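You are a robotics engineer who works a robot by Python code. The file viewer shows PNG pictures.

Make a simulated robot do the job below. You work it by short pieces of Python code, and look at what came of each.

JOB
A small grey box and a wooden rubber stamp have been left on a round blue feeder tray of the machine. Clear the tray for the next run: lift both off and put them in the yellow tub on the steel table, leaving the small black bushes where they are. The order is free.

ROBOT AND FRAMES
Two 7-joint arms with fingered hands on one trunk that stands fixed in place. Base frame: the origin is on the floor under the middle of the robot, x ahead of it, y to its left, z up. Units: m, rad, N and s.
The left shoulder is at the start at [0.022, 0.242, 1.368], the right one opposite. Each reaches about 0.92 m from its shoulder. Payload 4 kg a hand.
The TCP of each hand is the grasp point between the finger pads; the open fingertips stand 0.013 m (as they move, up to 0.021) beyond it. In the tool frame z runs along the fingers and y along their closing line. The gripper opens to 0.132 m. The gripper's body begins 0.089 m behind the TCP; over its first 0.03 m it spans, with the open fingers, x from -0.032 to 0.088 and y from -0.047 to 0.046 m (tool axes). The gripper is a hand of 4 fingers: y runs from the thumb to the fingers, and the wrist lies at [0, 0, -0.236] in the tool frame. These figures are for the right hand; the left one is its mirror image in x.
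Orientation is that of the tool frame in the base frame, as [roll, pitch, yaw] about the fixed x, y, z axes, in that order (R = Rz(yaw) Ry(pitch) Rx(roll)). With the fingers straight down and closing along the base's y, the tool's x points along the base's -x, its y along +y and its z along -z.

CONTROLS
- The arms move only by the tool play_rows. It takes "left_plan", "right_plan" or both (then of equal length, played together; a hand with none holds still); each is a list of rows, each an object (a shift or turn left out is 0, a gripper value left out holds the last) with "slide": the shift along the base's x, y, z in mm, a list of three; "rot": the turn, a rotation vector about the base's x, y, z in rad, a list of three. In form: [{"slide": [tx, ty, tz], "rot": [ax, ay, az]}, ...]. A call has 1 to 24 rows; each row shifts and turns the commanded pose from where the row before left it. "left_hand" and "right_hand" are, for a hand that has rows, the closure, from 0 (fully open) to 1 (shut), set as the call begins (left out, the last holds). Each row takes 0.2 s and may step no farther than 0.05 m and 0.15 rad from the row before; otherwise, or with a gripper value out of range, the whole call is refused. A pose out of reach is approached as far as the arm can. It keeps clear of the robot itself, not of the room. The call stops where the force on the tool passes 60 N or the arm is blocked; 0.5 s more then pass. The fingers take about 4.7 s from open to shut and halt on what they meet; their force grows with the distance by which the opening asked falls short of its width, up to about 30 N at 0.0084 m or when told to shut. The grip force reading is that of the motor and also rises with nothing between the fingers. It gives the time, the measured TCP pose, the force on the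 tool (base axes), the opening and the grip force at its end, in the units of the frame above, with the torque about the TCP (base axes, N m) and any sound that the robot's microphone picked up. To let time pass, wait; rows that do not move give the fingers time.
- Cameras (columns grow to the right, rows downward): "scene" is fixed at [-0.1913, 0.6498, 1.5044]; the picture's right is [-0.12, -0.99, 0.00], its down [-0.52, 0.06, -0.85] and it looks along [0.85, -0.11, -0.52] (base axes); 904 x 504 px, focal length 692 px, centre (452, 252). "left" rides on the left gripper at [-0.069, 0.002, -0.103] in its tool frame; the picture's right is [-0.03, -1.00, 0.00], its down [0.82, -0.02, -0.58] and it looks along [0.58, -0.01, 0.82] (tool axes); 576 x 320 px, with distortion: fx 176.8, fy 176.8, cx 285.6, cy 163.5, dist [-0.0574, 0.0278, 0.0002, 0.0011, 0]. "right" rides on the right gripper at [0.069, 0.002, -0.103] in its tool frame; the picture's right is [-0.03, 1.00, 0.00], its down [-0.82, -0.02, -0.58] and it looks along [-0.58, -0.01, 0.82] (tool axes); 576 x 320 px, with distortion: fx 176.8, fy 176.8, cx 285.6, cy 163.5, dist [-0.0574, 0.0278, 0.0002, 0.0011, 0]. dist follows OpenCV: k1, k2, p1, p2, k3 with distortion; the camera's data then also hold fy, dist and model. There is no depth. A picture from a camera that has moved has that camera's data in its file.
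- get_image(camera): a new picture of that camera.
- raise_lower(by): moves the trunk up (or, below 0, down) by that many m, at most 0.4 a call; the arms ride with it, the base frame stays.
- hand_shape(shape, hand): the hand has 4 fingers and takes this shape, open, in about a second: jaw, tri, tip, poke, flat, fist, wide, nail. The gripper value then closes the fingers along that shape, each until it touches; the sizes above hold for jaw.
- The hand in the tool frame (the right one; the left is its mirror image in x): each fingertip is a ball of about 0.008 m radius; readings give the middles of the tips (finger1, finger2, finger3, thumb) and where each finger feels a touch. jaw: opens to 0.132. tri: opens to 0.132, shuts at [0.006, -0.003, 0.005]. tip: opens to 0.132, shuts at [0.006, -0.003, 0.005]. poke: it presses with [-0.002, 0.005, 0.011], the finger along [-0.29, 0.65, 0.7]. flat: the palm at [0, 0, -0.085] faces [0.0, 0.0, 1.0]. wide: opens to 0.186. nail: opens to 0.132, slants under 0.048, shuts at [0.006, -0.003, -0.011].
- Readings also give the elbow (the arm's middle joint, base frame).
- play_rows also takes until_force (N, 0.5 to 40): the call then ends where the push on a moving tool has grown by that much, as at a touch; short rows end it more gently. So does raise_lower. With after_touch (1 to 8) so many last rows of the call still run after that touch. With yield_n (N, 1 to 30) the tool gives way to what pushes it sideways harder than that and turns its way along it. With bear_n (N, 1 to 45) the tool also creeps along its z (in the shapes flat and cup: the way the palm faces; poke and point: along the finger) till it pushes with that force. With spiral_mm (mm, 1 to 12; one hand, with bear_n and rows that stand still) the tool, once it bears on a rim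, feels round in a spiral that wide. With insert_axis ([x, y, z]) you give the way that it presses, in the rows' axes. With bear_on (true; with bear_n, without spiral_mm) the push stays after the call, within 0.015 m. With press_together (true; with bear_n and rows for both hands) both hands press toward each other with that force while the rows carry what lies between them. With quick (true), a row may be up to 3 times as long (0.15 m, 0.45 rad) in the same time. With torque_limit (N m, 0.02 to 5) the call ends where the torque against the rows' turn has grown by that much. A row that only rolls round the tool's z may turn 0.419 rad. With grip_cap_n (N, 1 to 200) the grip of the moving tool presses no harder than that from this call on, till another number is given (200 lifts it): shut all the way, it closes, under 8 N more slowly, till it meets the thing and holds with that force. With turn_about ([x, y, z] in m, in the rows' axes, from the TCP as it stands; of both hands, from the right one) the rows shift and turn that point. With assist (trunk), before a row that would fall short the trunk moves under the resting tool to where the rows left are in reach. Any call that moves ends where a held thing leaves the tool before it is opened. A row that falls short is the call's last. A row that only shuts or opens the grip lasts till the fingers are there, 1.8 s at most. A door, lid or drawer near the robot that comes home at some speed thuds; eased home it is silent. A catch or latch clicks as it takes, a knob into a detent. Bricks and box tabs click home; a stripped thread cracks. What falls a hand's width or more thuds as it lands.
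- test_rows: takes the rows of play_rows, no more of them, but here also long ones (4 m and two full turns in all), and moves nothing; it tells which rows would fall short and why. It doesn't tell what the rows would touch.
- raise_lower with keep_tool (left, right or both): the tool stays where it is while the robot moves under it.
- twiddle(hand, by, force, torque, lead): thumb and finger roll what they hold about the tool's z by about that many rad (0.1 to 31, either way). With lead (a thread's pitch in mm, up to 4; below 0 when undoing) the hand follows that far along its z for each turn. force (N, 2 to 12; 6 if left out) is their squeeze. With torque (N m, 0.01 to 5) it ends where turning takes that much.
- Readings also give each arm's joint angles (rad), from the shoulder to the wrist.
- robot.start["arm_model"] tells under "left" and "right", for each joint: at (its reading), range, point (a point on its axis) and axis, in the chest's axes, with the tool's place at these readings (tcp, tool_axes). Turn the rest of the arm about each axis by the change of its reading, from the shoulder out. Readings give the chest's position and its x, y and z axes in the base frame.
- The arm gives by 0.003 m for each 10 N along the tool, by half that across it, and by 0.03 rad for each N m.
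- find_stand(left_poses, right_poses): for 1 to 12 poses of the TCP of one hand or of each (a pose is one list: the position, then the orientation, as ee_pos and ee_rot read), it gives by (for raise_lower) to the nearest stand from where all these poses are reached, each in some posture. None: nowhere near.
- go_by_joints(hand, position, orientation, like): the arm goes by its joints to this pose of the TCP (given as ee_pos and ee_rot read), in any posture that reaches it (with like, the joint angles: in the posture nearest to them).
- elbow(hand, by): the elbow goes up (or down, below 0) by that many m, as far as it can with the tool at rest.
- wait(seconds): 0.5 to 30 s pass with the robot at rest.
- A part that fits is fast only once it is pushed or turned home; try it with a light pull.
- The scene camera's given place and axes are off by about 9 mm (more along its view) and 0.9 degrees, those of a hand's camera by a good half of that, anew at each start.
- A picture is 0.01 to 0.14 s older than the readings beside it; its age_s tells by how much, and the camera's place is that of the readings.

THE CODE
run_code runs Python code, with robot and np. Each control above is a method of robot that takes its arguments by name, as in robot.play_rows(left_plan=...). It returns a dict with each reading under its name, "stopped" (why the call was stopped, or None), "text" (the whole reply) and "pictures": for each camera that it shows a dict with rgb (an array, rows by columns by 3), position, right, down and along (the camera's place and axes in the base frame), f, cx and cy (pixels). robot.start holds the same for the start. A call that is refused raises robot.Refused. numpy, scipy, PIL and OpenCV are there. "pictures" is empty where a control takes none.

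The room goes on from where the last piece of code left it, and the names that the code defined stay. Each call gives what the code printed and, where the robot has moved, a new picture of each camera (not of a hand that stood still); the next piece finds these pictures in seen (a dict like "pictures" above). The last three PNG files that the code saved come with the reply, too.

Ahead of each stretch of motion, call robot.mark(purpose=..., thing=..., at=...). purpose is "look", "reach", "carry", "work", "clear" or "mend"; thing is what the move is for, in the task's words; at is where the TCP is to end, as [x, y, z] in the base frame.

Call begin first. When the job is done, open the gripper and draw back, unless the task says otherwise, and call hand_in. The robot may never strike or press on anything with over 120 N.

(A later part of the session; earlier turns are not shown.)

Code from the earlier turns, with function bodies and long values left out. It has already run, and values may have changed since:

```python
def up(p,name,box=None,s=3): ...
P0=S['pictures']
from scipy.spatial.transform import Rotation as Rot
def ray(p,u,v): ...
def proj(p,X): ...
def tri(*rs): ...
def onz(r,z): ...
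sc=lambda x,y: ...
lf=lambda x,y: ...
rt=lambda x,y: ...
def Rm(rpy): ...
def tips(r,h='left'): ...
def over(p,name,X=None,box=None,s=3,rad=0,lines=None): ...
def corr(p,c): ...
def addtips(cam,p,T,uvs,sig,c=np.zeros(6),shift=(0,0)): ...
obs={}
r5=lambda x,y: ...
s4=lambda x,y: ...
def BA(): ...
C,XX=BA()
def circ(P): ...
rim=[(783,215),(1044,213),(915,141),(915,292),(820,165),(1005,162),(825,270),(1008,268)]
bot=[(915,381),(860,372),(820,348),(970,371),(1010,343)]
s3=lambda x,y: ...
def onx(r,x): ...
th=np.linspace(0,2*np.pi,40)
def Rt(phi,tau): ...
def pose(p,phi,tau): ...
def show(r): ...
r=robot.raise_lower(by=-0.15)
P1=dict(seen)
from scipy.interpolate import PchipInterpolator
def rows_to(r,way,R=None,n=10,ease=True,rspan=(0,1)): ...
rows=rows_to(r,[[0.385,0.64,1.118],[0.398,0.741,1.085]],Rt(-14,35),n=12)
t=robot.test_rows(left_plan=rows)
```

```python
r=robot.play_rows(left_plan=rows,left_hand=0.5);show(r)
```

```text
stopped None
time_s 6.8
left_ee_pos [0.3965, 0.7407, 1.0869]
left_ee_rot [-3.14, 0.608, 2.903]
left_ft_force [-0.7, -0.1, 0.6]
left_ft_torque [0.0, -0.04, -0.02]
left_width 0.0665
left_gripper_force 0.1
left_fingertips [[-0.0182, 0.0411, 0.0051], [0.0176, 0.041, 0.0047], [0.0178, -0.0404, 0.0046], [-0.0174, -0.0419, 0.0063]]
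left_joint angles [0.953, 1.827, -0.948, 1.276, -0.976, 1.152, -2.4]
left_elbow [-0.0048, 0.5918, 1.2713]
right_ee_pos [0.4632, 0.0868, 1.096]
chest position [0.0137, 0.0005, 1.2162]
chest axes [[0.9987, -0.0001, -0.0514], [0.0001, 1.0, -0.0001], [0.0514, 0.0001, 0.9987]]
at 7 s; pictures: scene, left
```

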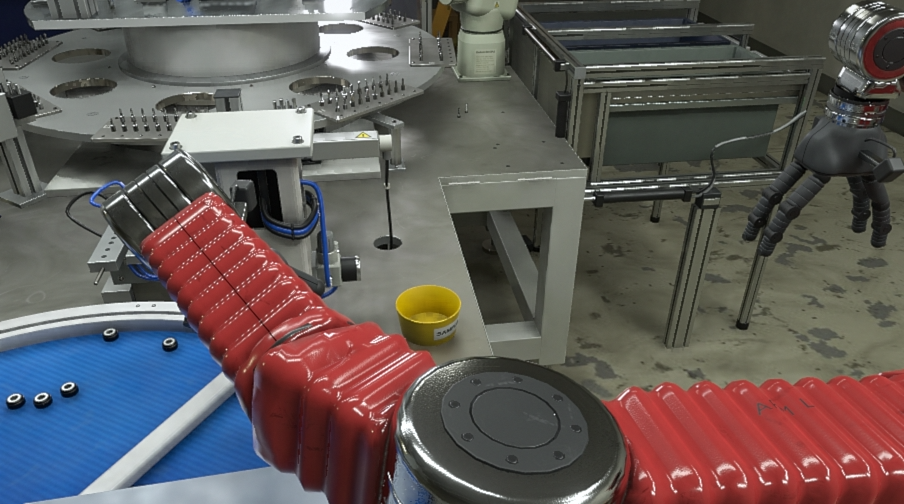

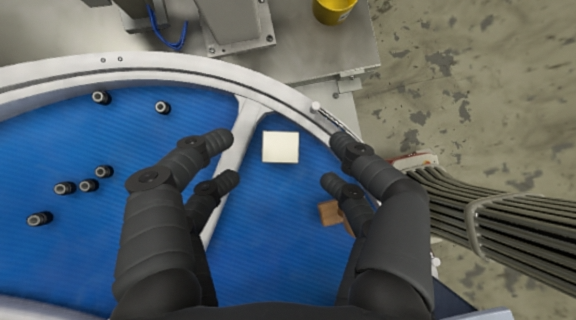

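```python
P2=dict(seen);R2=r
over(corr(P2['left'],C['left']),'a.png',tips(r),(110,90,440,300),4,0.008)
over(corr(P2['left'],C['left']),'b.png',np.array([XX[k] for k in XX]),(230,0,400,180),7)
over(corr(P1['left'],C['left']),'c.png',np.array([XX[k] for k in XX]),(0,0,280,280),4)
```

```text
at 7 s; pictures: a.png, b.png, c.png
```

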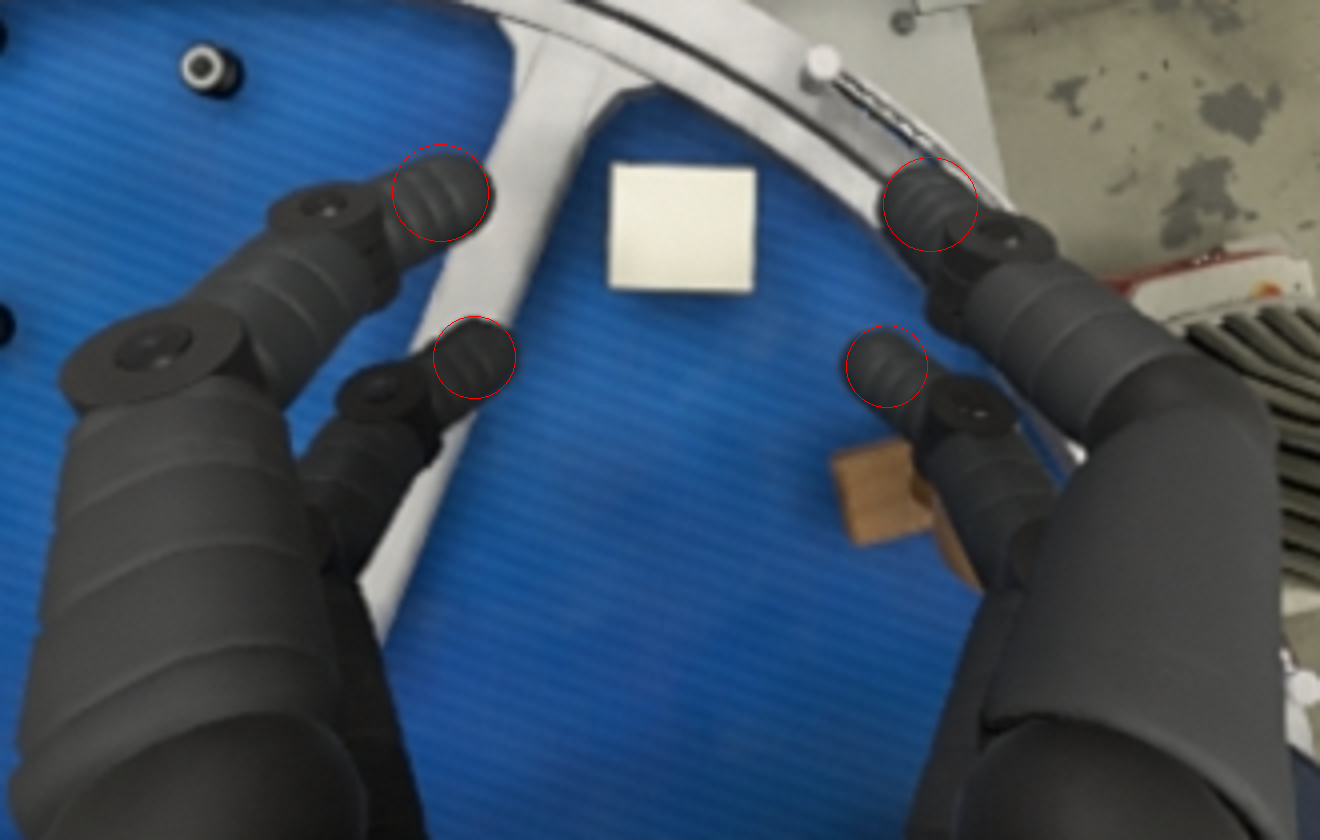

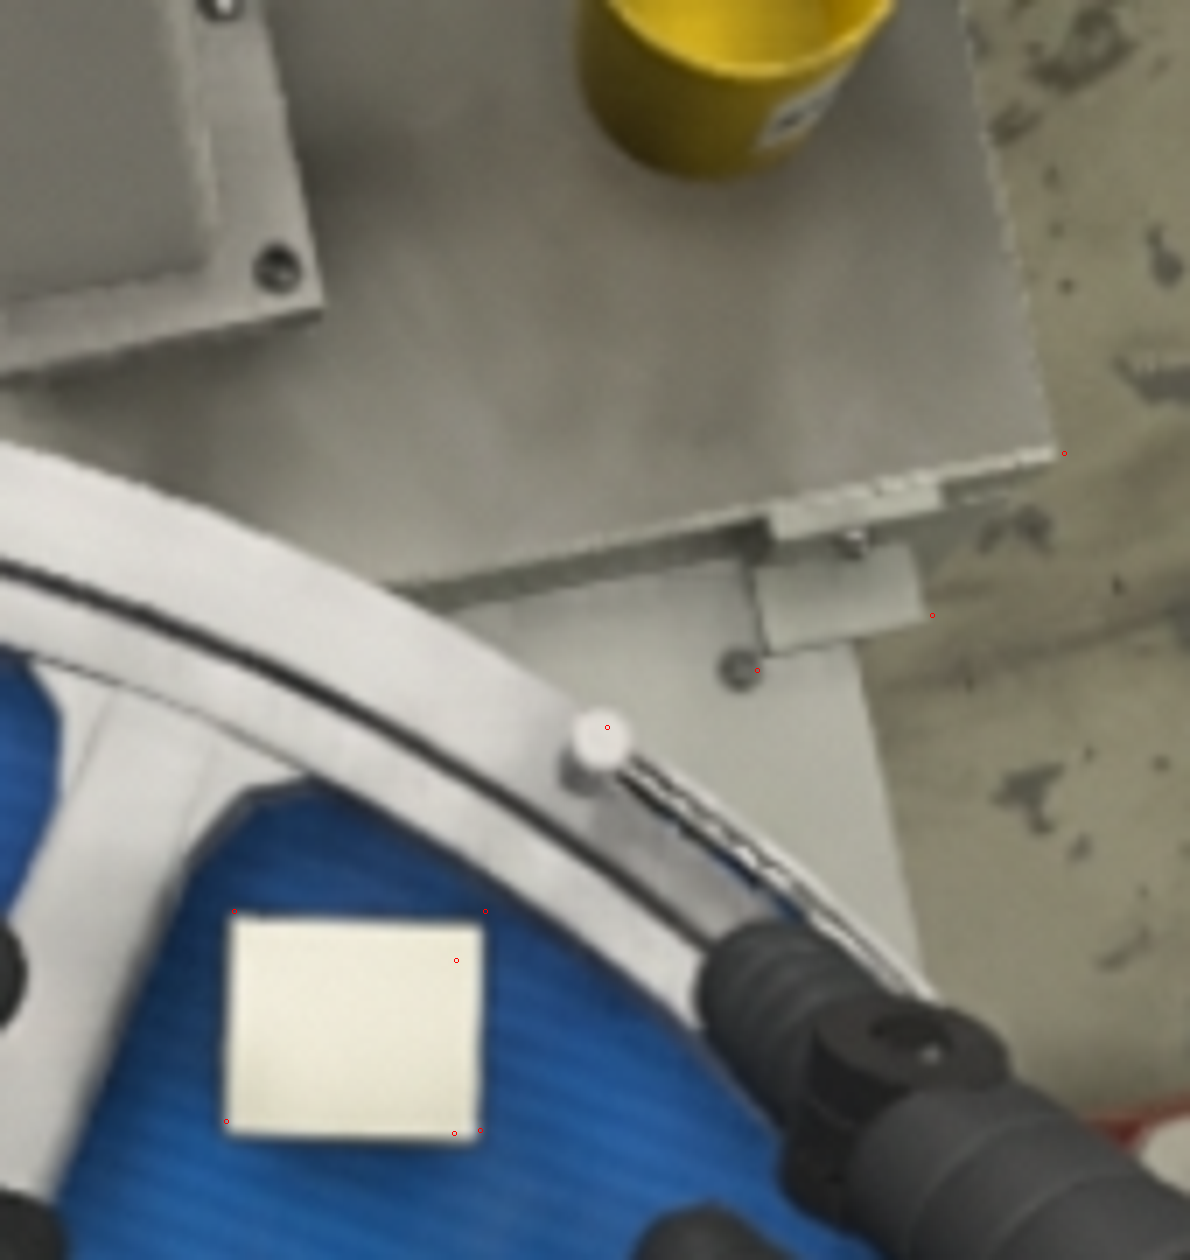

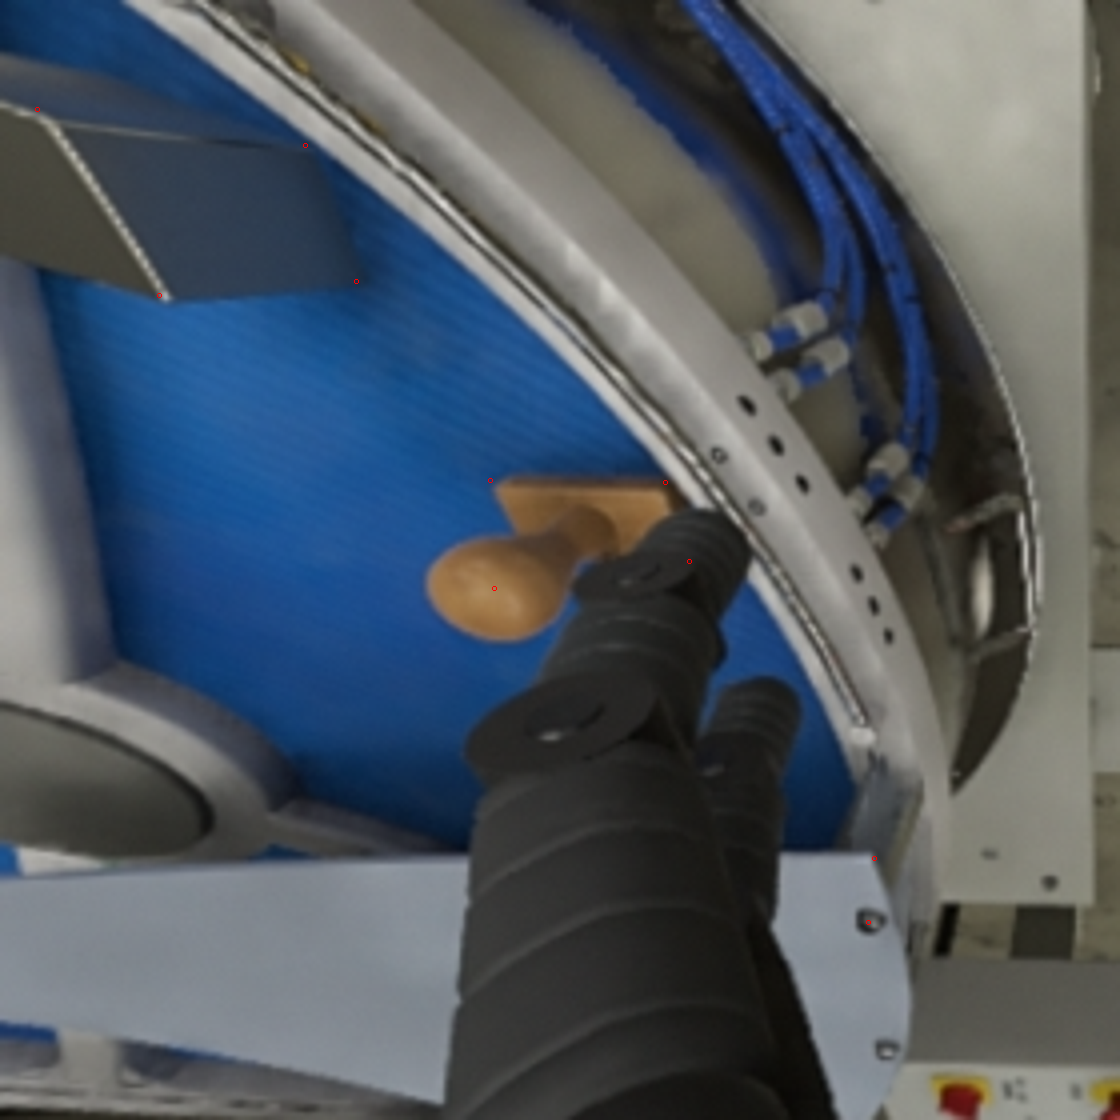

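```python
b7=lambda x,y:(230+x/7,y/7)
for k,a in {'box FL':(231,915),'box FR':(485,924),'box NR':(480,1142),'box NL':(224,1135),'post':(602,738),'screw2':(740,668),'bracket':(926,620),'table corner':(1054,450),'col screw far':(220,0)}.items():
    obs[k].append(('left',P2['left'],b7(*a)))
a4=lambda x,y:(110+x/4,90+y/4)
obs['st FL'].append(('left',P2['left'],a4(836,460)))
obs['st NL']=[('scene',P0['scene'],s4(443,778)),('left',P2['left'],a4(858,548))]
for k,a in {'box FR':(52,120),'box NR':(168,301),'box bNR':(360,286),'box bFR':(310,148),'knob':(497,588),'st FL':(494,484),'st FR':(665,486),'plate corner':(872,855),'screw':(870,921)}.items():
    obs[k].append(('left',P1['left'],(a[0]/4,a[1]/4)))
obs['col screw near']=[('left',P2['left'],b7(277,268)),('right',P0['right'],r5(472,348))]
addtips('left',P2['left'],tips(R2),[a4(*a) for a in [(446,198),(477,360),(927,208),(883,369)]],1.2,C['left'])
C,XX=BA()
ps=corr(P0['scene'],C['scene']);p2=corr(P2['left'],C['left'])
zt=XX['table corner'][2]
print('bottom',circ([onz(ray(ps,*s4(*a)),zt) for a in bot]),circ([onz(ray(p2,*b7(*a)),zt) for a in [(585,95),(610,138),(650,166),(705,180),(760,170),(800,145)]]))
for z in (0.82,0.825,0.83,0.835,0.84):print(z,circ([onz(ray(ps,*s4(*a)),z) for a in rim]),circ([onz(ray(p2,*b7(*a)),z) for a in [(606,2),(640,38),(690,66),(750,77),(810,68),(860,42),(893,5)]]))
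# finger joints in tool frame
def totool(r,X): return (np.array(X)-np.array(r['left_ee_pos']))@Rm(r['left_ee_rot'])
def tray(r,p,uv):
    o,d=ray(p,*uv);return totool(r,o),d@Rm(r['left_ee_rot'])
for n,a,x in [('dip f1',(324,205),-0.028),('pip f1',(153,348),-0.030),('dip th',(1002,238),-0.028),('dip f2',(380,391),0.008),('dip f3',(972,405),0.008)]:
    print(n,onx(tray(R2,p2,a4(*a)),x).round(4))
```

```text
scene [ 0.0078 -0.0097 -0.0151 -0.0052  0.0269  0.0066]
left [ 0.0037 -0.0053 -0.0025 -0.0029  0.0054 -0.0013]
right [ 0.0013  0.0007 -0.0028 -0.0026 -0.003   0.0006]
box NL [0.4038 0.7602 1.0229] [0.0008 0.0008 0.0017] [[-0.8, -0.4], [0.4, 0.3], [0.0, -0.3]]
box NR [0.3942 0.7223 1.023 ] [0.0006 0.0007 0.0011] [[0.3, 0.2], [0.2, 0.3], [-0.1, -0.2], [-0.1, -0.0]]
box FR [0.4266 0.7143 1.0222] [0.0006 0.0007 0.001 ] [[0.6, 0.4], [0.1, 0.5], [-0.1, 0.0], [-0.1, -0.2]]
box FL [0.4359 0.752  1.0217] [0.0008 0.0008 0.0017] [[0.7, 0.3], [-0.4, -0.4], [0.1, 0.4]]
box bNR [0.3937 0.7232 0.9759] [0.0008 0.0011 0.0014] [[-0.3, -0.2], [0.3, 0.2], [-0.0, -0.1]]
box bFR [0.4267 0.7157 0.9735] [0.0008 0.0011 0.0015] [[-0.4, -0.3], [0.3, -0.2], [0.0, 0.1]]
knob [0.3208 0.6751 1.0352] [0.0009 0.0009 0.0012] [[-0.3, -0.1], [0.2, -0.1], [0.1, 0.1]]
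st FL [0.3349 0.7048 0.9881] [0.0007 0.0008 0.0012] [[0.6, 0.5], [-0.4, 0.2], [0.1, -0.2], [-0.2, -0.0]]
st FR [0.3354 0.6437 0.9881] [0.0009 0.001  0.0014] [[-0.0, -0.1], [-0.3, 0.2], [0.2, -0.1]]
st NR [0.3061 0.6436 0.9899] [0.0014 0.0011 0.0018] [[-0.3, -0.1], [0.4, 0.0]]
post [0.4538 0.6875 1.0119] [0.0008 0.0008 0.0015] [[0.1, 0.1], [-0.1, 0.1], [-0.0, -0.1]]
plate corner [0.2275 0.5695 1.0585] [0.0011 0.0009 0.0011] [[-0.5, -0.0], [-0.4, -0.4], [0.6, 0.3]]
screw [0.194  0.5768 1.0624] [0.0011 0.0009 0.0011] [[0.0, 0.0], [0.0, -0.2], [-0.0, 0.1]]
table corner [0.5898 0.4342 0.7648] [0.0022 0.002  0.0034] [[-0.0, -0.4], [-0.1, 0.3], [-0.0, 0.5]]
screw2 [0.5407 0.5577 0.7422] [0.0022 0.0018 0.0038] [[-0.8, 0.1], [-0.2, 0.3], [0.6, 0.2]]
col screw far [0.8019 0.7028 0.781 ] [0.0044 0.0018 0.0047] [[0.2, 0.6], [0.1, -0.3], [-0.1, -0.4]]
gauge [0.7711 0.6447 0.8974] [0.0041 0.0022 0.0038] [[-0.1, -0.3], [-0.1, -0.3]]
bracket [0.5462 0.484  0.7427] [0.0021 0.0019 0.0036] [[0.5, 0.3], [0.3, 0.0], [-0.2, -0.3]]
st NL [0.3058 0.7046 0.9902] [0.0009 0.0009 0.0015] [[0.4, -0.1], [-0.3, 0.1]]
col screw near [0.7024 0.7035 0.7817] [0.0035 0.0019 0.0048] [[0.0, 0.0], [0.0, 0.1]]
cost 15.868074880498664
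bottom (array([0.7646, 0.5317]), np.float64(0.0473)) (array([0.7628, 0.529 ]), np.float64(0.0491))
0.82 (array([0.7628, 0.5314]), np.float64(0.0555)) (array([0.7629, 0.5309]), np.float64(0.058))
0.825 (array([0.7559, 0.5322]), np.float64(0.0551)) (array([0.7583, 0.5336]), np.float64(0.0573))
0.83 (array([0.7491, 0.533 ]), np.float64(0.0547)) (array([0.7537, 0.5362]), np.float64(0.0566))
0.835 (array([0.7422, 0.5338]), np.float64(0.0543)) (array([0.749 , 0.5389]), np.float64(0.0558))
0.84 (array([0.7353, 0.5346]), np.float64(0.0539)) (array([0.7444, 0.5415]), np.float64(0.0551))
dip f1 [-0.028   0.0492 -0.0166]
pip f1 [-0.03    0.0513 -0.0493]
dip th [-0.028  -0.042  -0.0214]
dip f2 [ 0.008   0.0506 -0.0151]
dip f3 [ 0.008  -0.0489 -0.0157]
at 7 s; pictures: none, as the robot has not moved
```

```python
def fingerpts(w):
    # centres and radii in tool frame for opening w
    y=w/2+0.008; out=[]
    ch=np.array([[y,0.005,0.008],[y+0.008,-0.016,0.0105],[0.051-(0.041-y)*0.55,-0.049,0.0125],[0.037,-0.09,0.014]])
    for sx in(-1,1):
        for sy in(-1,1):
            for i in range(3):
                for t in np.linspace(0,1,8):
                    c=ch[i]*(1-t)+ch[i+1]*t; out.append([sx*0.018,sy*c[0],c[1],c[2]])
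    return np.array(out)
def tubclear(P,rad):
    q=np.c_[np.hypot(P[:,0],P[:,1]),P[:,2]];a=np.array([0.045,0.]);b=np.array([0.0535,0.052])
    t=np.clip((q-a)@(b-a)/((b-a)@(b-a)),0,1);return (np.linalg.norm(q-a-t[:,None]*(b-a),axis=1)-rad).min()
for tau in (27,30,35):
  R=Rt(0,tau)
  for u0 in (0.012,0.015,0.017,0.019,0.021):
    o=[]
    for w in (0.039,0.044):
        F=fingerpts(w);c=np.array([u0,0,0.048-0.005-0.018*np.sin(np.radians(tau))])
        P=c+(F[:,:3]-[0,0,0.005])@R.T;o.append(round(tubclear(P,F[:,3])*1000,1))
    print(tau,u0,o)
B=np.array([XX[k] for k in('box NL','box NR','box FR','box FL')]);print(B.mean(0))
e1=(B[3]-B[0]+B[2]-B[1])/2;e2=(B[0]-B[1]+B[3]-B[2])/2
print(np.linalg.norm(e1),np.linalg.norm(e2),np.degrees(np.arctan2(e1[1],e1[0])),np.degrees(np.arctan2(e2[1],e2[0]))-90)
# spoke and rim heights
for z in (0.985,0.99,0.995,1.0):
    print(z,onz(ray(p2,*b7(28,658)),z).round(4),onz(ray(ps,*s4(208,340)),z).round(4),[onz(ray(p2,*b7(*a)),z)[:2].round(3) for a in [(185,865),(55,1180),(520,895),(690,1025)]])
```

```text
27 0.012 [np.float64(0.0), np.float64(-1.5)]
27 0.015 [np.float64(1.2), np.float64(-0.4)]
27 0.017 [np.float64(0.9), np.float64(-0.7)]
27 0.019 [np.float64(-0.6), np.float64(-2.2)]
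27 0.021 [np.float64(-2.2), np.float64(-3.7)]
30 0.012 [np.float64(-1.6), np.float64(-3.2)]
30 0.015 [np.float64(-0.3), np.float64(-2.0)]
30 0.017 [np.float64(0.3), np.float64(-1.3)]
30 0.019 [np.float64(-0.3), np.float64(-1.8)]
30 0.021 [np.float64(-1.8), np.float64(-3.3)]
35 0.012 [np.float64(-5.0), np.float64(-6.4)]
35 0.015 [np.float64(-3.6), np.float64(-5.1)]
35 0.017 [np.float64(-2.7), np.float64(-4.3)]
35 0.019 [np.float64(-2.1), np.float64(-3.5)]
35 0.021 [np.float64(-1.4), np.float64(-2.8)]
[0.41511785 0.7371985  1.02245585]
0.033238465331226756 0.03895207241473998 -14.075577910216015 -14.060776166404466
0.985 [0.4978 0.7808 0.985 ] [0.5003 0.7808 0.985 ] [array([0.454, 0.761]), array([0.403, 0.797]), array([0.436, 0.702]), array([0.406, 0.676])]
0.99 [0.4957 0.7799 0.99  ] [0.4938 0.7795 0.99  ] [array([0.453, 0.76 ]), array([0.403, 0.795]), array([0.435, 0.703]), array([0.405, 0.677])]
0.995 [0.4935 0.779  0.995 ] [0.4872 0.7782 0.995 ] [array([0.452, 0.76 ]), array([0.403, 0.794]), array([0.434, 0.703]), array([0.405, 0.679])]
1.0 [0.4914 0.7781 1.    ] [0.4807 0.7769 1.    ] [array([0.451, 0.759]), array([0.403, 0.793]), array([0.433, 0.704]), array([0.405, 0.68 ])]
at 7 s; pictures: none, as the robot has not moved
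```

```python
for tau in (18,22,25,27,30):
    for z in (0.808,0.885):
        p=[0.777,0.536,z]
        print(tau,z,robot.find_stand(left_poses=[pose(p,20,tau)])['text'],'|',robot.test_rows(left_plan=rows_to(r,[p],Rt(20,tau),n=1))['text'].split('left fingertips')[0].replace('\n',' '))
```

```text
18 0.808 by: None | left hand would fall short: row 1 (row 1: the arm is stretched; short by 0.092 m and 0.105 rad; the last pose is in reach with the trunk moved by -0.25 m; with assist the robot looks for a place from which the rows are in reach) 
18 0.885 by: None | left hand would fall short: row 1 (row 1: the arm is stretched; short by 0.07 m and 0.105 rad; no clear posture reaches the last pose from here; with assist the robot looks for a place from which the rows are in reach) 
22 0.808 by: -0.4 | left hand would fall short: row 1 (row 1: the arm is stretched; short by 0.075 m and 0.087 rad; the last pose is in reach with the trunk moved by -0.2 m; with assist the robot looks for a place from which the rows are in reach) 
22 0.885 by: None | left hand would fall short: row 1 (row 1: the arm is stretched; short by 0.051 m and 0.07 rad; the last pose is in reach with the trunk moved by -0.2 m; with assist the robot looks for a place from which the rows are in reach) 
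25 0.808 by: -0.4 | left hand would fall short: row 1 (row 1: the arm is stretched; short by 0.062 m and 0.07 rad; the last pose is in reach with the trunk moved by -0.15 m; with assist the robot looks for a place from which the rows are in reach) 
25 0.885 by: None | left hand would fall short: row 1 (row 1: the arm is stretched; short by 0.036 m and 0.052 rad; the last pose is in reach with the trunk moved by -0.1 m; with assist the robot looks for a place from which the rows are in reach) 
27 0.808 by: -0.4 | left hand would fall short: row 1 (row 1: the arm is stretched; short by 0.052 m and 0.052 rad; the last pose is in reach with the trunk moved by -0.1 m; with assist the robot looks for a place from which the rows are in reach) 
27 0.885 by: None | left hand would fall short: row 1 (row 1: the arm is stretched; short by 0.027 m and 0.035 rad; the last pose is in reach with the trunk moved by -0.1 m; with assist the robot looks for a place from which the rows are in reach) 
30 0.808 by: -0.4 | left hand would fall short: row 1 (row 1: the arm is stretched; short by 0.041 m and 0.052 rad; the last pose is in reach with the trunk moved by -0.1 m; with assist the robot looks for a place from which the rows are in reach) 
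30 0.885 by: -0.3 | left hand would fall short: row 1 (row 1: the arm is stretched; short by 0.013 m and 0.017 rad; the last pose is in reach with the trunk moved by -0.05 m; with assist the robot looks for a place from which the rows are in reach)
at 7 s; pictures: scene
```

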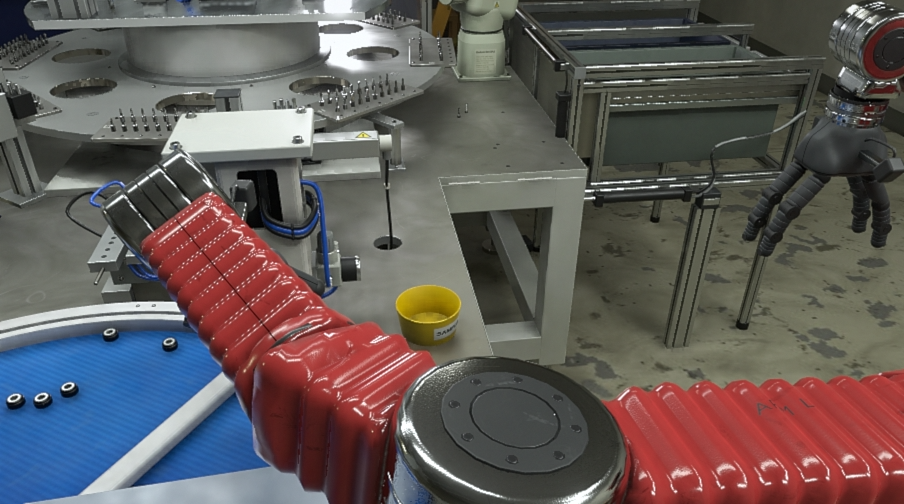

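```python
Rg=Rt(-14.1,26);g=np.array([0.4151,0.7372,1.009])-0.005*Rg[:,2]
robot.mark(purpose='reach',thing='small grey box',at=g.tolist())
rows=rows_to(r,[g+[-0.002,0.0005,0.035],g],Rg,n=8,rspan=(0,0.65))
r=robot.play_rows(left_plan=rows,left_hand=0.56);show(r);print(g,np.degrees(r['left_ee_rot']))
print(tips(r).round(4),tips(r).mean(0))
```

```text
stopped None
time_s 8.8
left_ee_pos [0.4116, 0.7394, 1.0122]
left_ee_rot [3.141, 0.459, 2.893]
left_ft_force [0.0, -0.1, 0.6]
left_ft_torque [0.0, 0.02, -0.02]
left_width 0.0575
left_gripper_force 0.1
left_fingertips [[-0.018, 0.0366, 0.0044], [0.018, 0.0369, 0.0041], [0.0181, -0.0377, 0.0049], [-0.0185, -0.0367, 0.0053]]
left_joint angles [0.846, 1.703, -0.913, 1.227, -1.129, 1.155, -2.347]
left_elbow [0.0283, 0.5948, 1.2477]
right_ee_pos [0.4632, 0.0868, 1.096]
chest position [0.0137, 0.0005, 1.2162]
chest axes [[0.9987, 0.0, -0.0515], [0.0, 1.0, -0.0001], [0.0515, 0.0001, 0.9987]]
[0.41297418 0.73773397 1.01349397] [179.96604345  26.2987628  165.75669013]
[[0.4381 0.7704 1.0162]
 [0.4068 0.7787 1.0006]
 [0.3887 0.7063 0.9998]
 [0.4209 0.6992 1.0156]] [0.41363987 0.73865292 1.00805307]
at 9 s; pictures: scene, left
```

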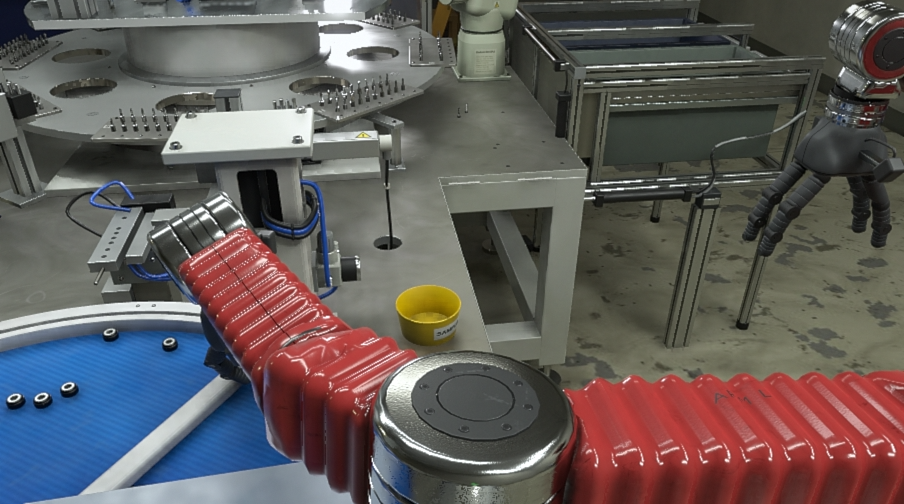

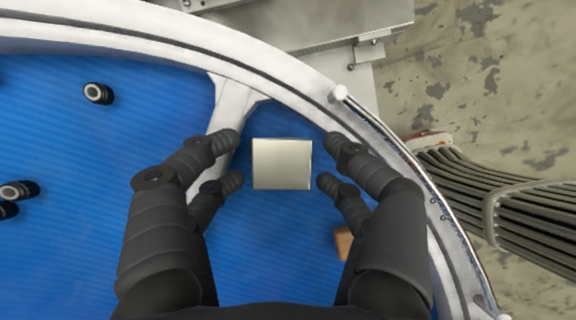

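```python
P3=dict(seen);R3=r
over(corr(P3['left'],C['left']),'a.png',tips(r),(180,90,400,240),5,0.008,lines=[np.vstack([B,B[:1]])])
uu=e1/np.linalg.norm(e1);vv=e2/np.linalg.norm(e2)
D=tips(r)-B.mean(0);print(np.c_[D@uu,D@vv,D[:,2]].round(4))
```

```text
[[ 0.0144  0.0379 -0.0062]
 [-0.0175  0.0384 -0.0219]
 [-0.0174 -0.0362 -0.0227]
 [ 0.0151 -0.0354 -0.0068]]
at 9 s; pictures: a.png
```

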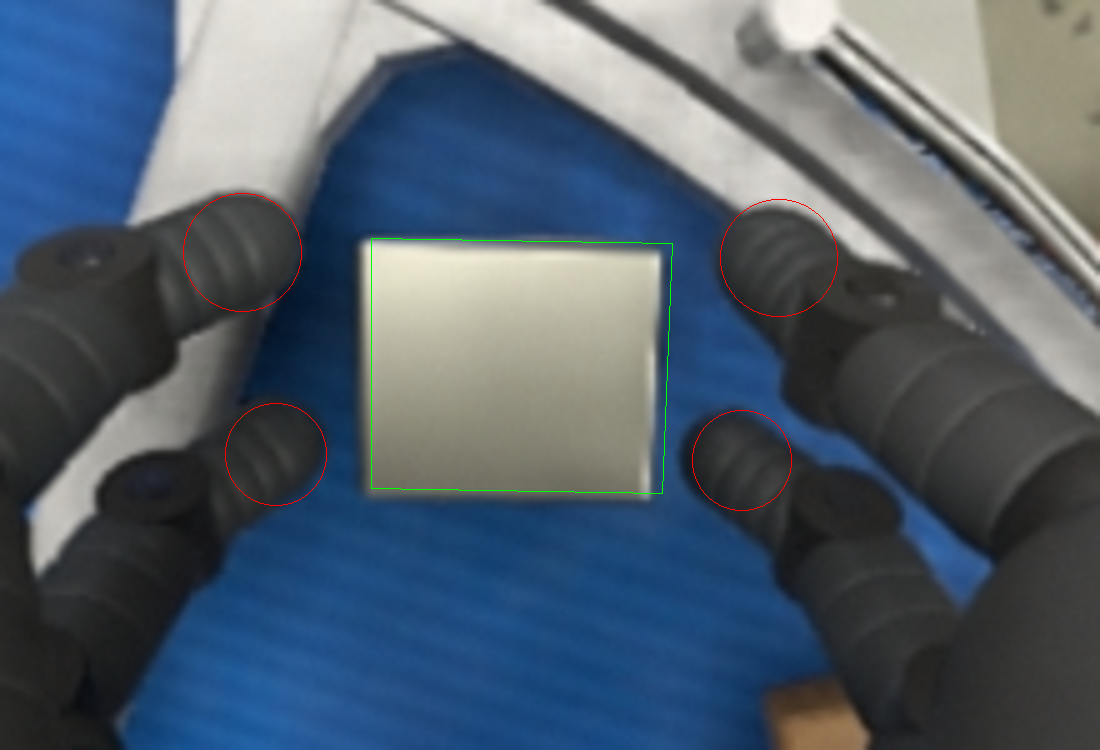

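```python
r=robot.play_rows(left_plan=[{'slide':[0,0,0]}],left_hand=0.77,grip_cap_n=18);print(r['text'])
```

```text
time_s: 10.2
left_ee_pos: [0.4117, 0.7393, 1.012]
left_ee_rot: [3.141, 0.459, 2.893]
left_ft_force: [0.7, -0.2, 1.0]
left_mean force: [0.0, -0.21, 0.03]
left_ft_torque: [0.01, 0.02, 0.02]
left_width: 0.0351
left_gripper_force: 18.3
left_shape: tip
left_fingertips: [[-0.0177, 0.0252, 0.006], [0.0185, 0.0246, 0.0045], [0.0176, -0.0241, 0.0051], [-0.0177, -0.0251, 0.0052]]
left_touch: [[-0.0177, 0.0204, 0.0057], [0.018, 0.02, 0.0051], [0.0179, -0.0204, 0.0046], [-0.018, -0.0191, 0.0052]]
left_joint angles: [0.846, 1.703, -0.913, 1.227, -1.129, 1.155, -2.347]
left_elbow: [0.0283, 0.5948, 1.2477]
right_ee_pos: [0.4632, 0.0869, 1.0959]
right_ee_rot: [-3.14, -0.002, 3.141]
right_ft_force: [0.0, -0.1, -0.5]
right_mean force: [-0.01, 0.18, -0.06]
right_ft_torque: [-0.01, 0.01, -0.04]
right_width: 0.1316
right_gripper_force: 0.0
right_shape: jaw
right_fingertips: [[0.0178, 0.0746, 0.0047], [-0.0184, 0.0738, 0.0048], [-0.0182, -0.0743, 0.0048], [0.0182, -0.0738, 0.0051]]
right_joint angles: [1.536, -0.037, -1.114, 1.433, 1.41, -2.012, -0.157]
right_elbow: [0.3812, -0.2035, 1.1996]
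left joints allow a turn about the tool's z of: [0.524, -5.411]
trunk travel left (down, up): [-0.444, 0.312]
chest position: [0.0138, 0.0006, 1.2162]
chest axes: [[0.9987, 0.0, -0.0516], [0.0, 1.0, -0.0001], [0.0516, 0.0001, 0.9987]]
at 10 s; pictures: scene, left
```

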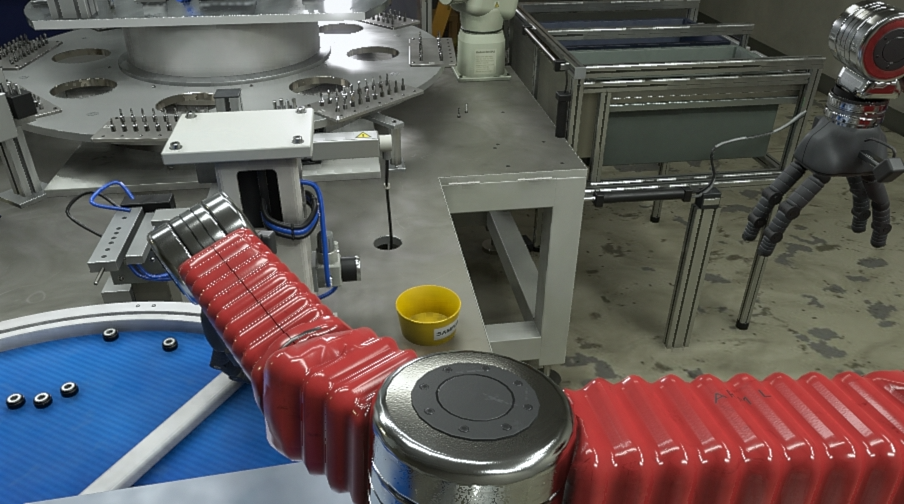

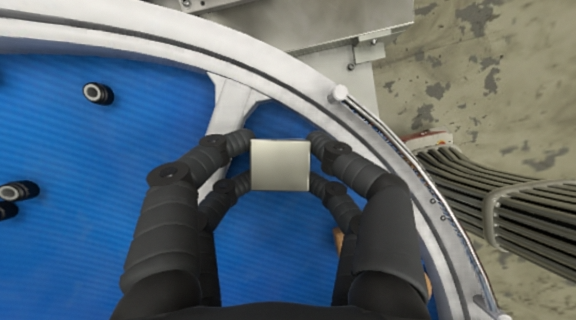

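```python
P4=dict(seen);R4=r
robot.mark(purpose='carry',thing='small grey box',at=[0.777,0.537,0.806])
p=np.array(r['left_ee_pos'])
rows=rows_to(r,[p+[0.002,-0.001,0.05],p+[0.035,-0.03,0.085],[0.58,0.575,1.098],[0.74,0.505,1.085]],Rt(25,26.3),n=18,rspan=(0.15,1))
t=robot.test_rows(left_plan=rows);print(t['text'],max(np.linalg.norm(a['slide']) for a in rows))
if 'every row' in t['text']:
    r=robot.play_rows(left_plan=rows);show(r)
```

```text
every row is in reach
left fingertips at the last pose, as now bent (base frame): [[0.748, 0.535, 1.089], [0.718, 0.521, 1.073], [0.739, 0.476, 1.073], [0.769, 0.489, 1.089]] 35.73482587197242
stopped None
time_s 14.3
left_ee_pos [0.741, 0.5041, 1.0844]
left_ee_rot [-3.138, 0.457, -2.708]
left_ft_force [0.0, -0.7, -2.2]
left_ft_torque [-0.01, 0.0, -0.01]
left_width 0.0351
left_gripper_force 17.7
left_fingertips [[-0.0177, 0.0252, 0.006], [0.0185, 0.0246, 0.0045], [0.0176, -0.0241, 0.0051], [-0.0177, -0.0251, 0.0052]]
left_joint angles [1.504, 0.628, -0.855, 0.756, -2.313, 1.499, -1.175]
left_elbow [0.3321, 0.4302, 1.2024]
right_ee_pos [0.4636, 0.0868, 1.0958]
chest position [0.0146, 0.0, 1.2167]
chest axes [[0.9987, 0.0, -0.0514], [0.0, 1.0, -0.0002], [0.0514, 0.0002, 0.9987]]
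left_touch [[-0.018, 0.0203, 0.0052], [0.0186, 0.0202, 0.0048], [0.0191, -0.0201, 0.005], [-0.0173, -0.0197, 0.0049]]
at 14 s; pictures: scene, left
```

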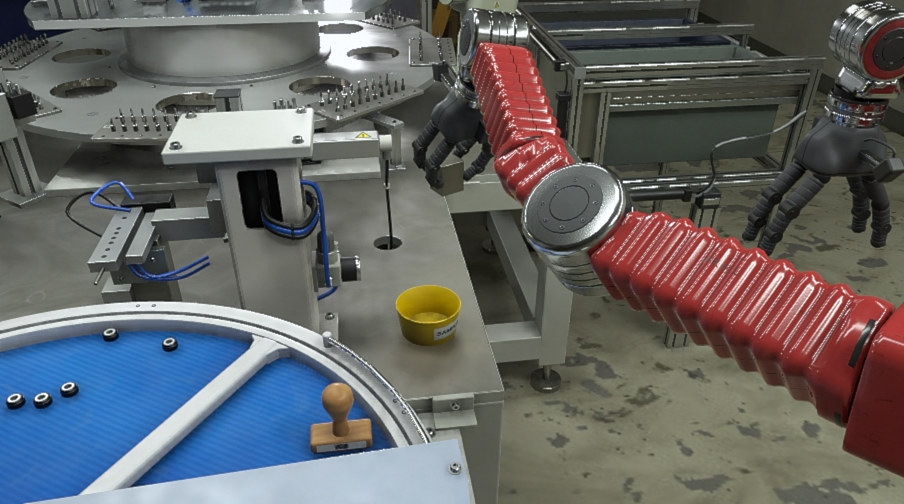

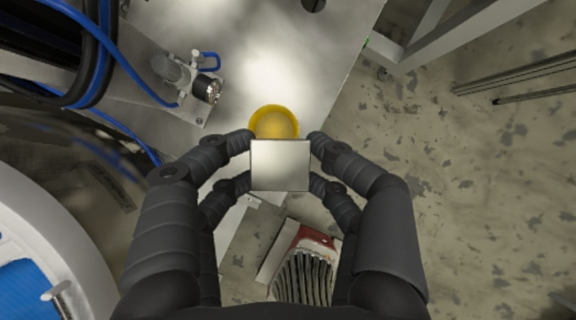

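```python
P5=dict(seen);R5=r
r=robot.raise_lower(by=-0.2);show(r)
```

```text
stopped None
time_s 17.6
left_ee_pos [0.7425, 0.5042, 0.888]
left_ee_rot [3.141, 0.457, -2.709]
left_ft_force [-0.7, -0.3, -1.0]
left_ft_torque [0.01, 0.01, 0.03]
left_width 0.035
left_gripper_force 17.6
left_fingertips [[-0.0177, 0.0252, 0.006], [0.0185, 0.0246, 0.0045], [0.0176, -0.0241, 0.0051], [-0.0177, -0.0251, 0.0052]]
left_joint angles [1.679, 0.826, -1.063, 1.063, -2.107, 1.522, -1.005]
left_elbow [0.3324, 0.484, 1.0004]
right_ee_pos [0.4621, 0.0875, 0.897]
chest position [0.0545, -0.0012, 1.0168]
chest axes [[0.9769, 0.0, -0.2136], [0.0, 1.0, 0.0], [0.2136, 0.0, 0.9769]]
left_touch [[-0.0182, 0.0206, 0.0045], [0.018, 0.0198, 0.0053], [0.0174, -0.02, 0.0046], [-0.0172, -0.0201, 0.0058]]
at 18 s; pictures: scene, right, left
```

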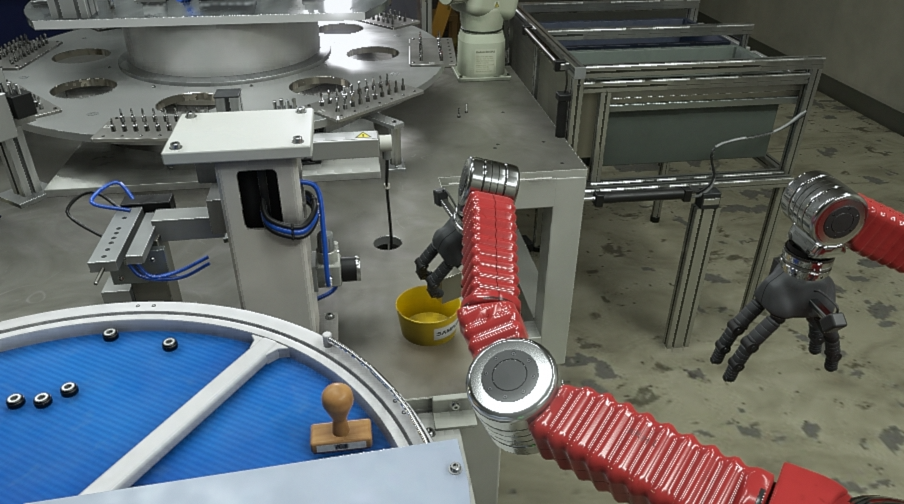

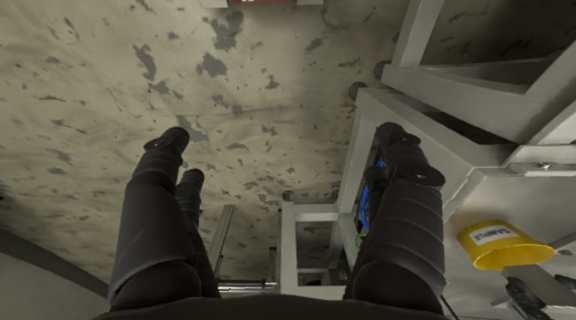

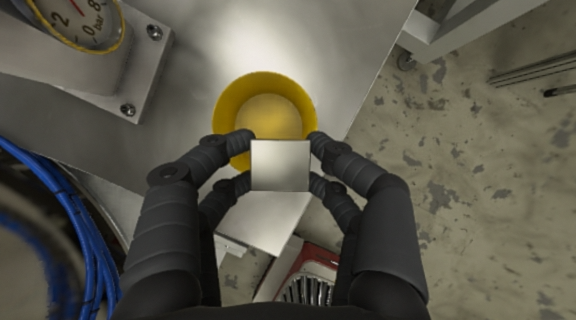

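```python
P6=dict(seen);R6=r
def ring(c,rad,z): return np.c_[c[0]+rad*np.cos(th),c[1]+rad*np.sin(th),np.full(len(th),z)]
tc=np.array([0.763,0.531])
over(corr(P6['left'],C['left']),'a.png',tips(r),(180,40,380,220),6,0.008,lines=[ring(tc,0.056,0.82),ring(tc,0.045,0.768)])
over(corr(P5['left'],C['left']),'b.png',None,(220,80,340,200),9,0.008,lines=[ring(tc,0.056,0.82),ring(tc,0.045,0.768)])
over(corr(P6['scene'],C['scene']),'c.png',tips(r),(370,200,530,360),7,0.008,lines=[ring(tc,0.056,0.82)])
```

```text
at 18 s; pictures: a.png, b.png, c.png
```

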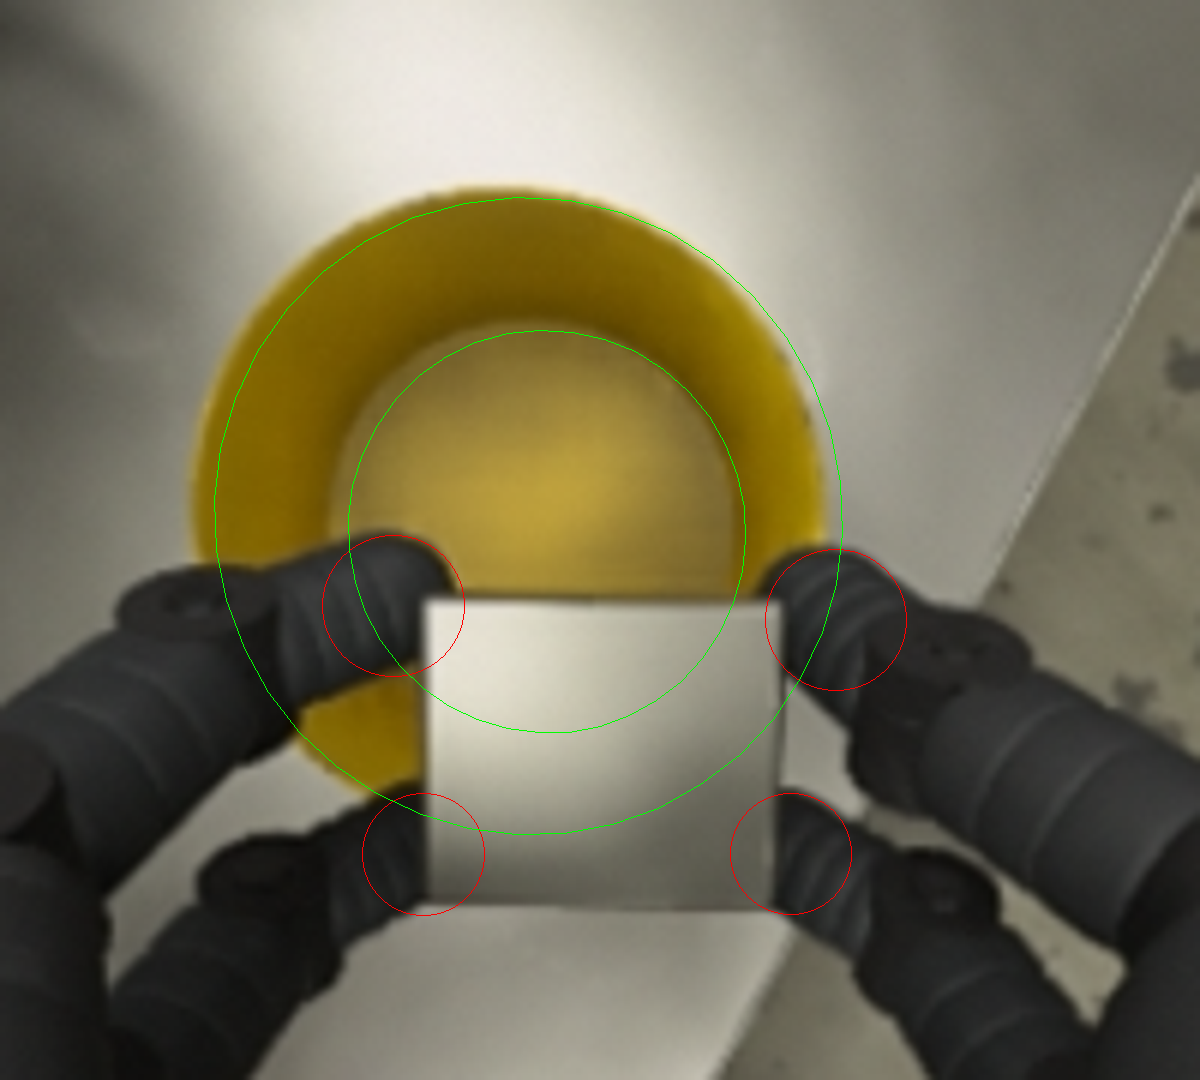

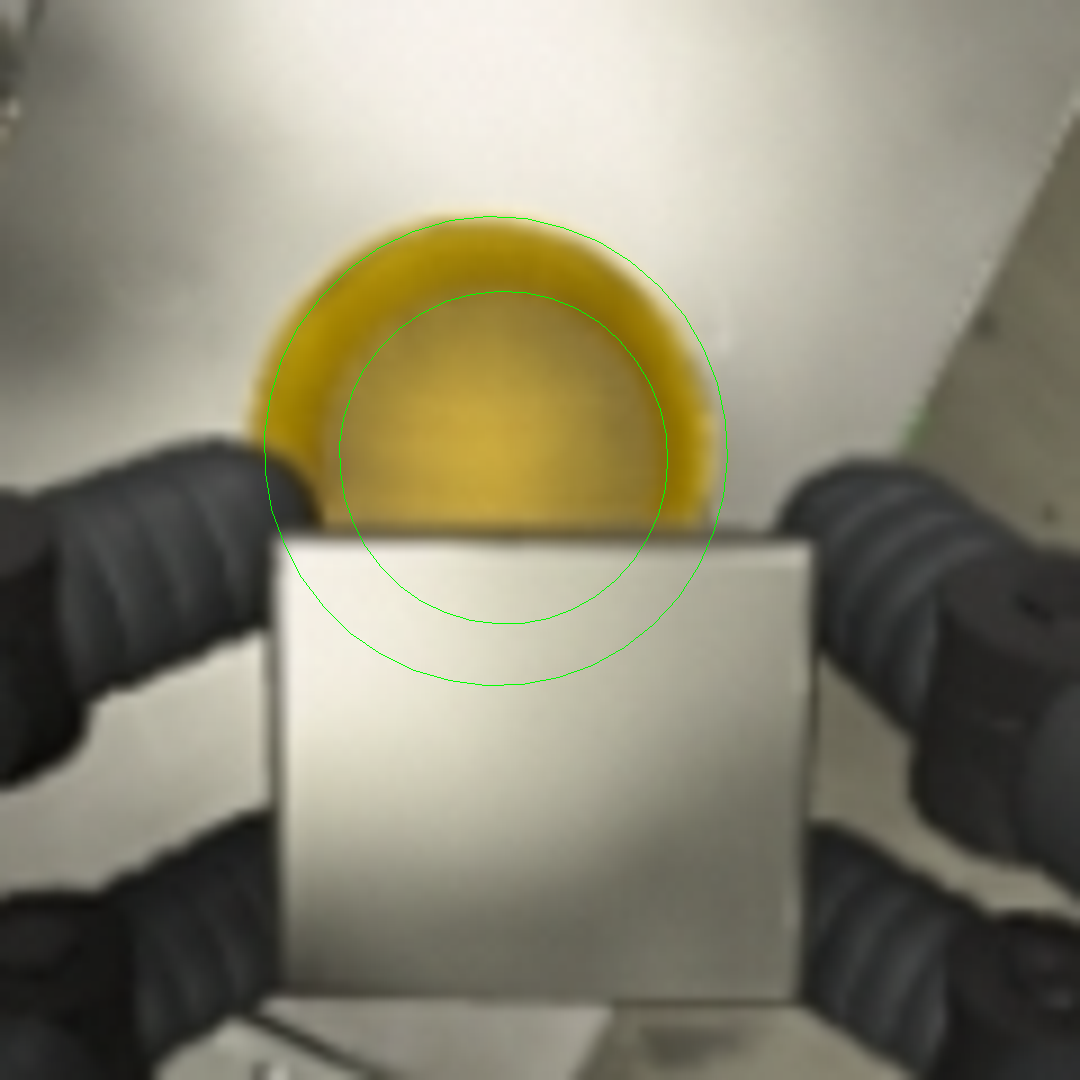

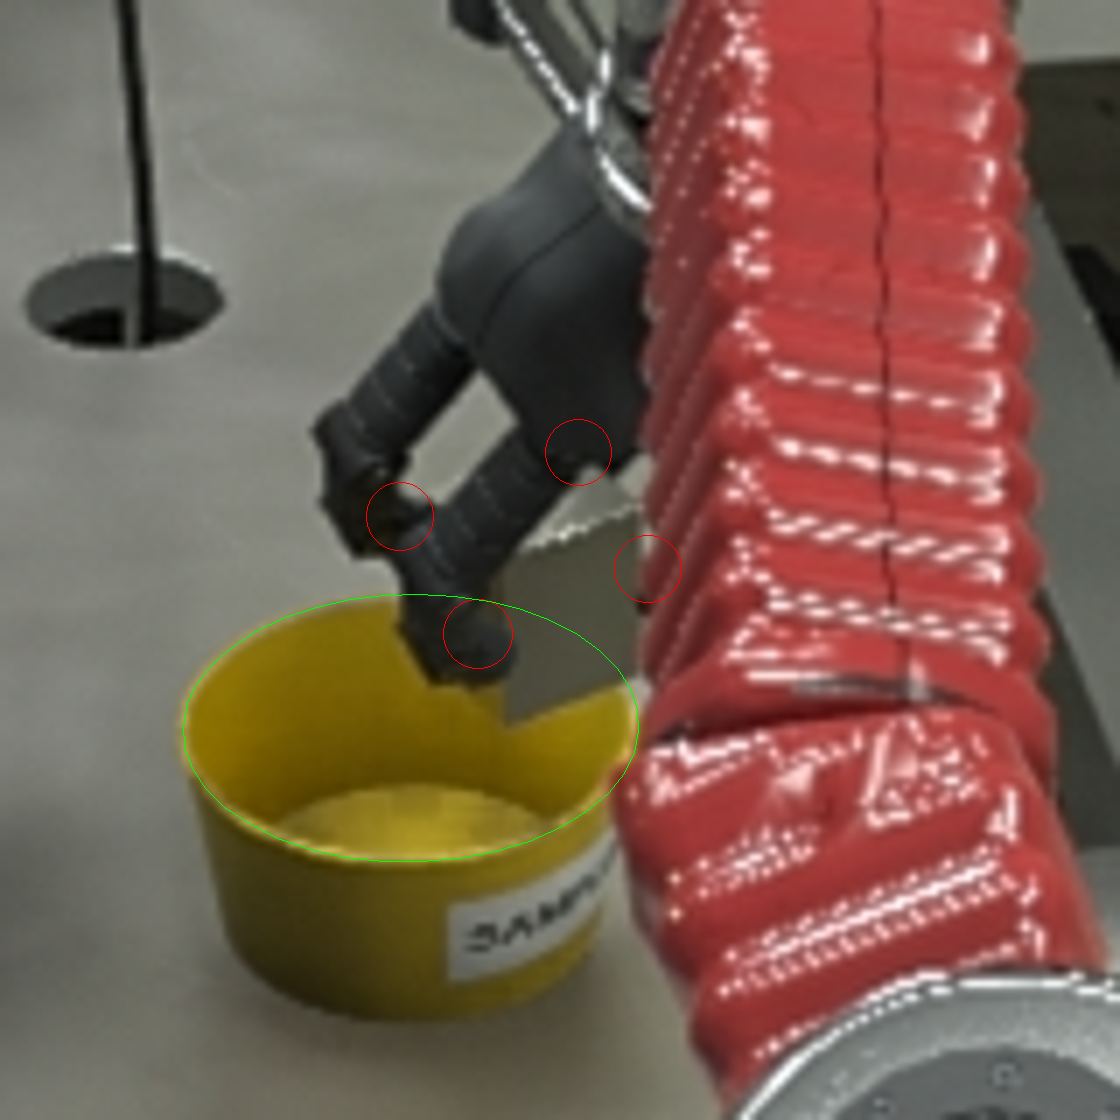

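```python
p6=corr(P6['left'],C['left']);a6=lambda x,y:(180+x/6,40+y/6)
for z in (0.816,0.819,0.822):
    print(z,circ([onz(ray(p6,*a6(*a)),z) for a in [(192,500),(505,186),(826,510),(280,287),(730,280),(300,745),(360,792)]]))
print('floor',circ([onz(ray(p6,*a6(*a)),0.766) for a in [(330,520),(525,320),(732,520),(388,378),(672,378)]]))
Bh=np.array([onz(ray(p6,*a6(*a)),r['left_ee_pos'][2]+0.0104) for a in [(424,596),(785,601),(778,910),(424,903)]])
print(Bh,Bh.mean(0)-tips(r).mean(0),np.linalg.norm(np.diff(np.vstack([Bh,Bh[:1]]),axis=0),axis=1))
over(corr(P6['right'],C['right']),'a.png',None,(440,200,570,290),8,lines=[ring([0.763,0.535],0.0565,0.819),ring([0.763,0.535],0.048,0.764)])
```

```text
0.816 (array([0.7626, 0.5349]), np.float64(0.0576))
0.819 (array([0.7626, 0.5346]), np.float64(0.0567))
0.822 (array([0.7626, 0.5343]), np.float64(0.0558))
floor (array([0.763 , 0.5352]), np.float64(0.0459))
[[0.75211513 0.53103692 0.8984    ]
 [0.76856253 0.49640535 0.8984    ]
 [0.73786153 0.48123701 0.8984    ]
 [0.72130255 0.51705129 0.8984    ]] [0.00058405 0.00119758 0.01514352] [0.03833879 0.03424369 0.0394571  0.03383804]
at 18 s; pictures: a.png
```

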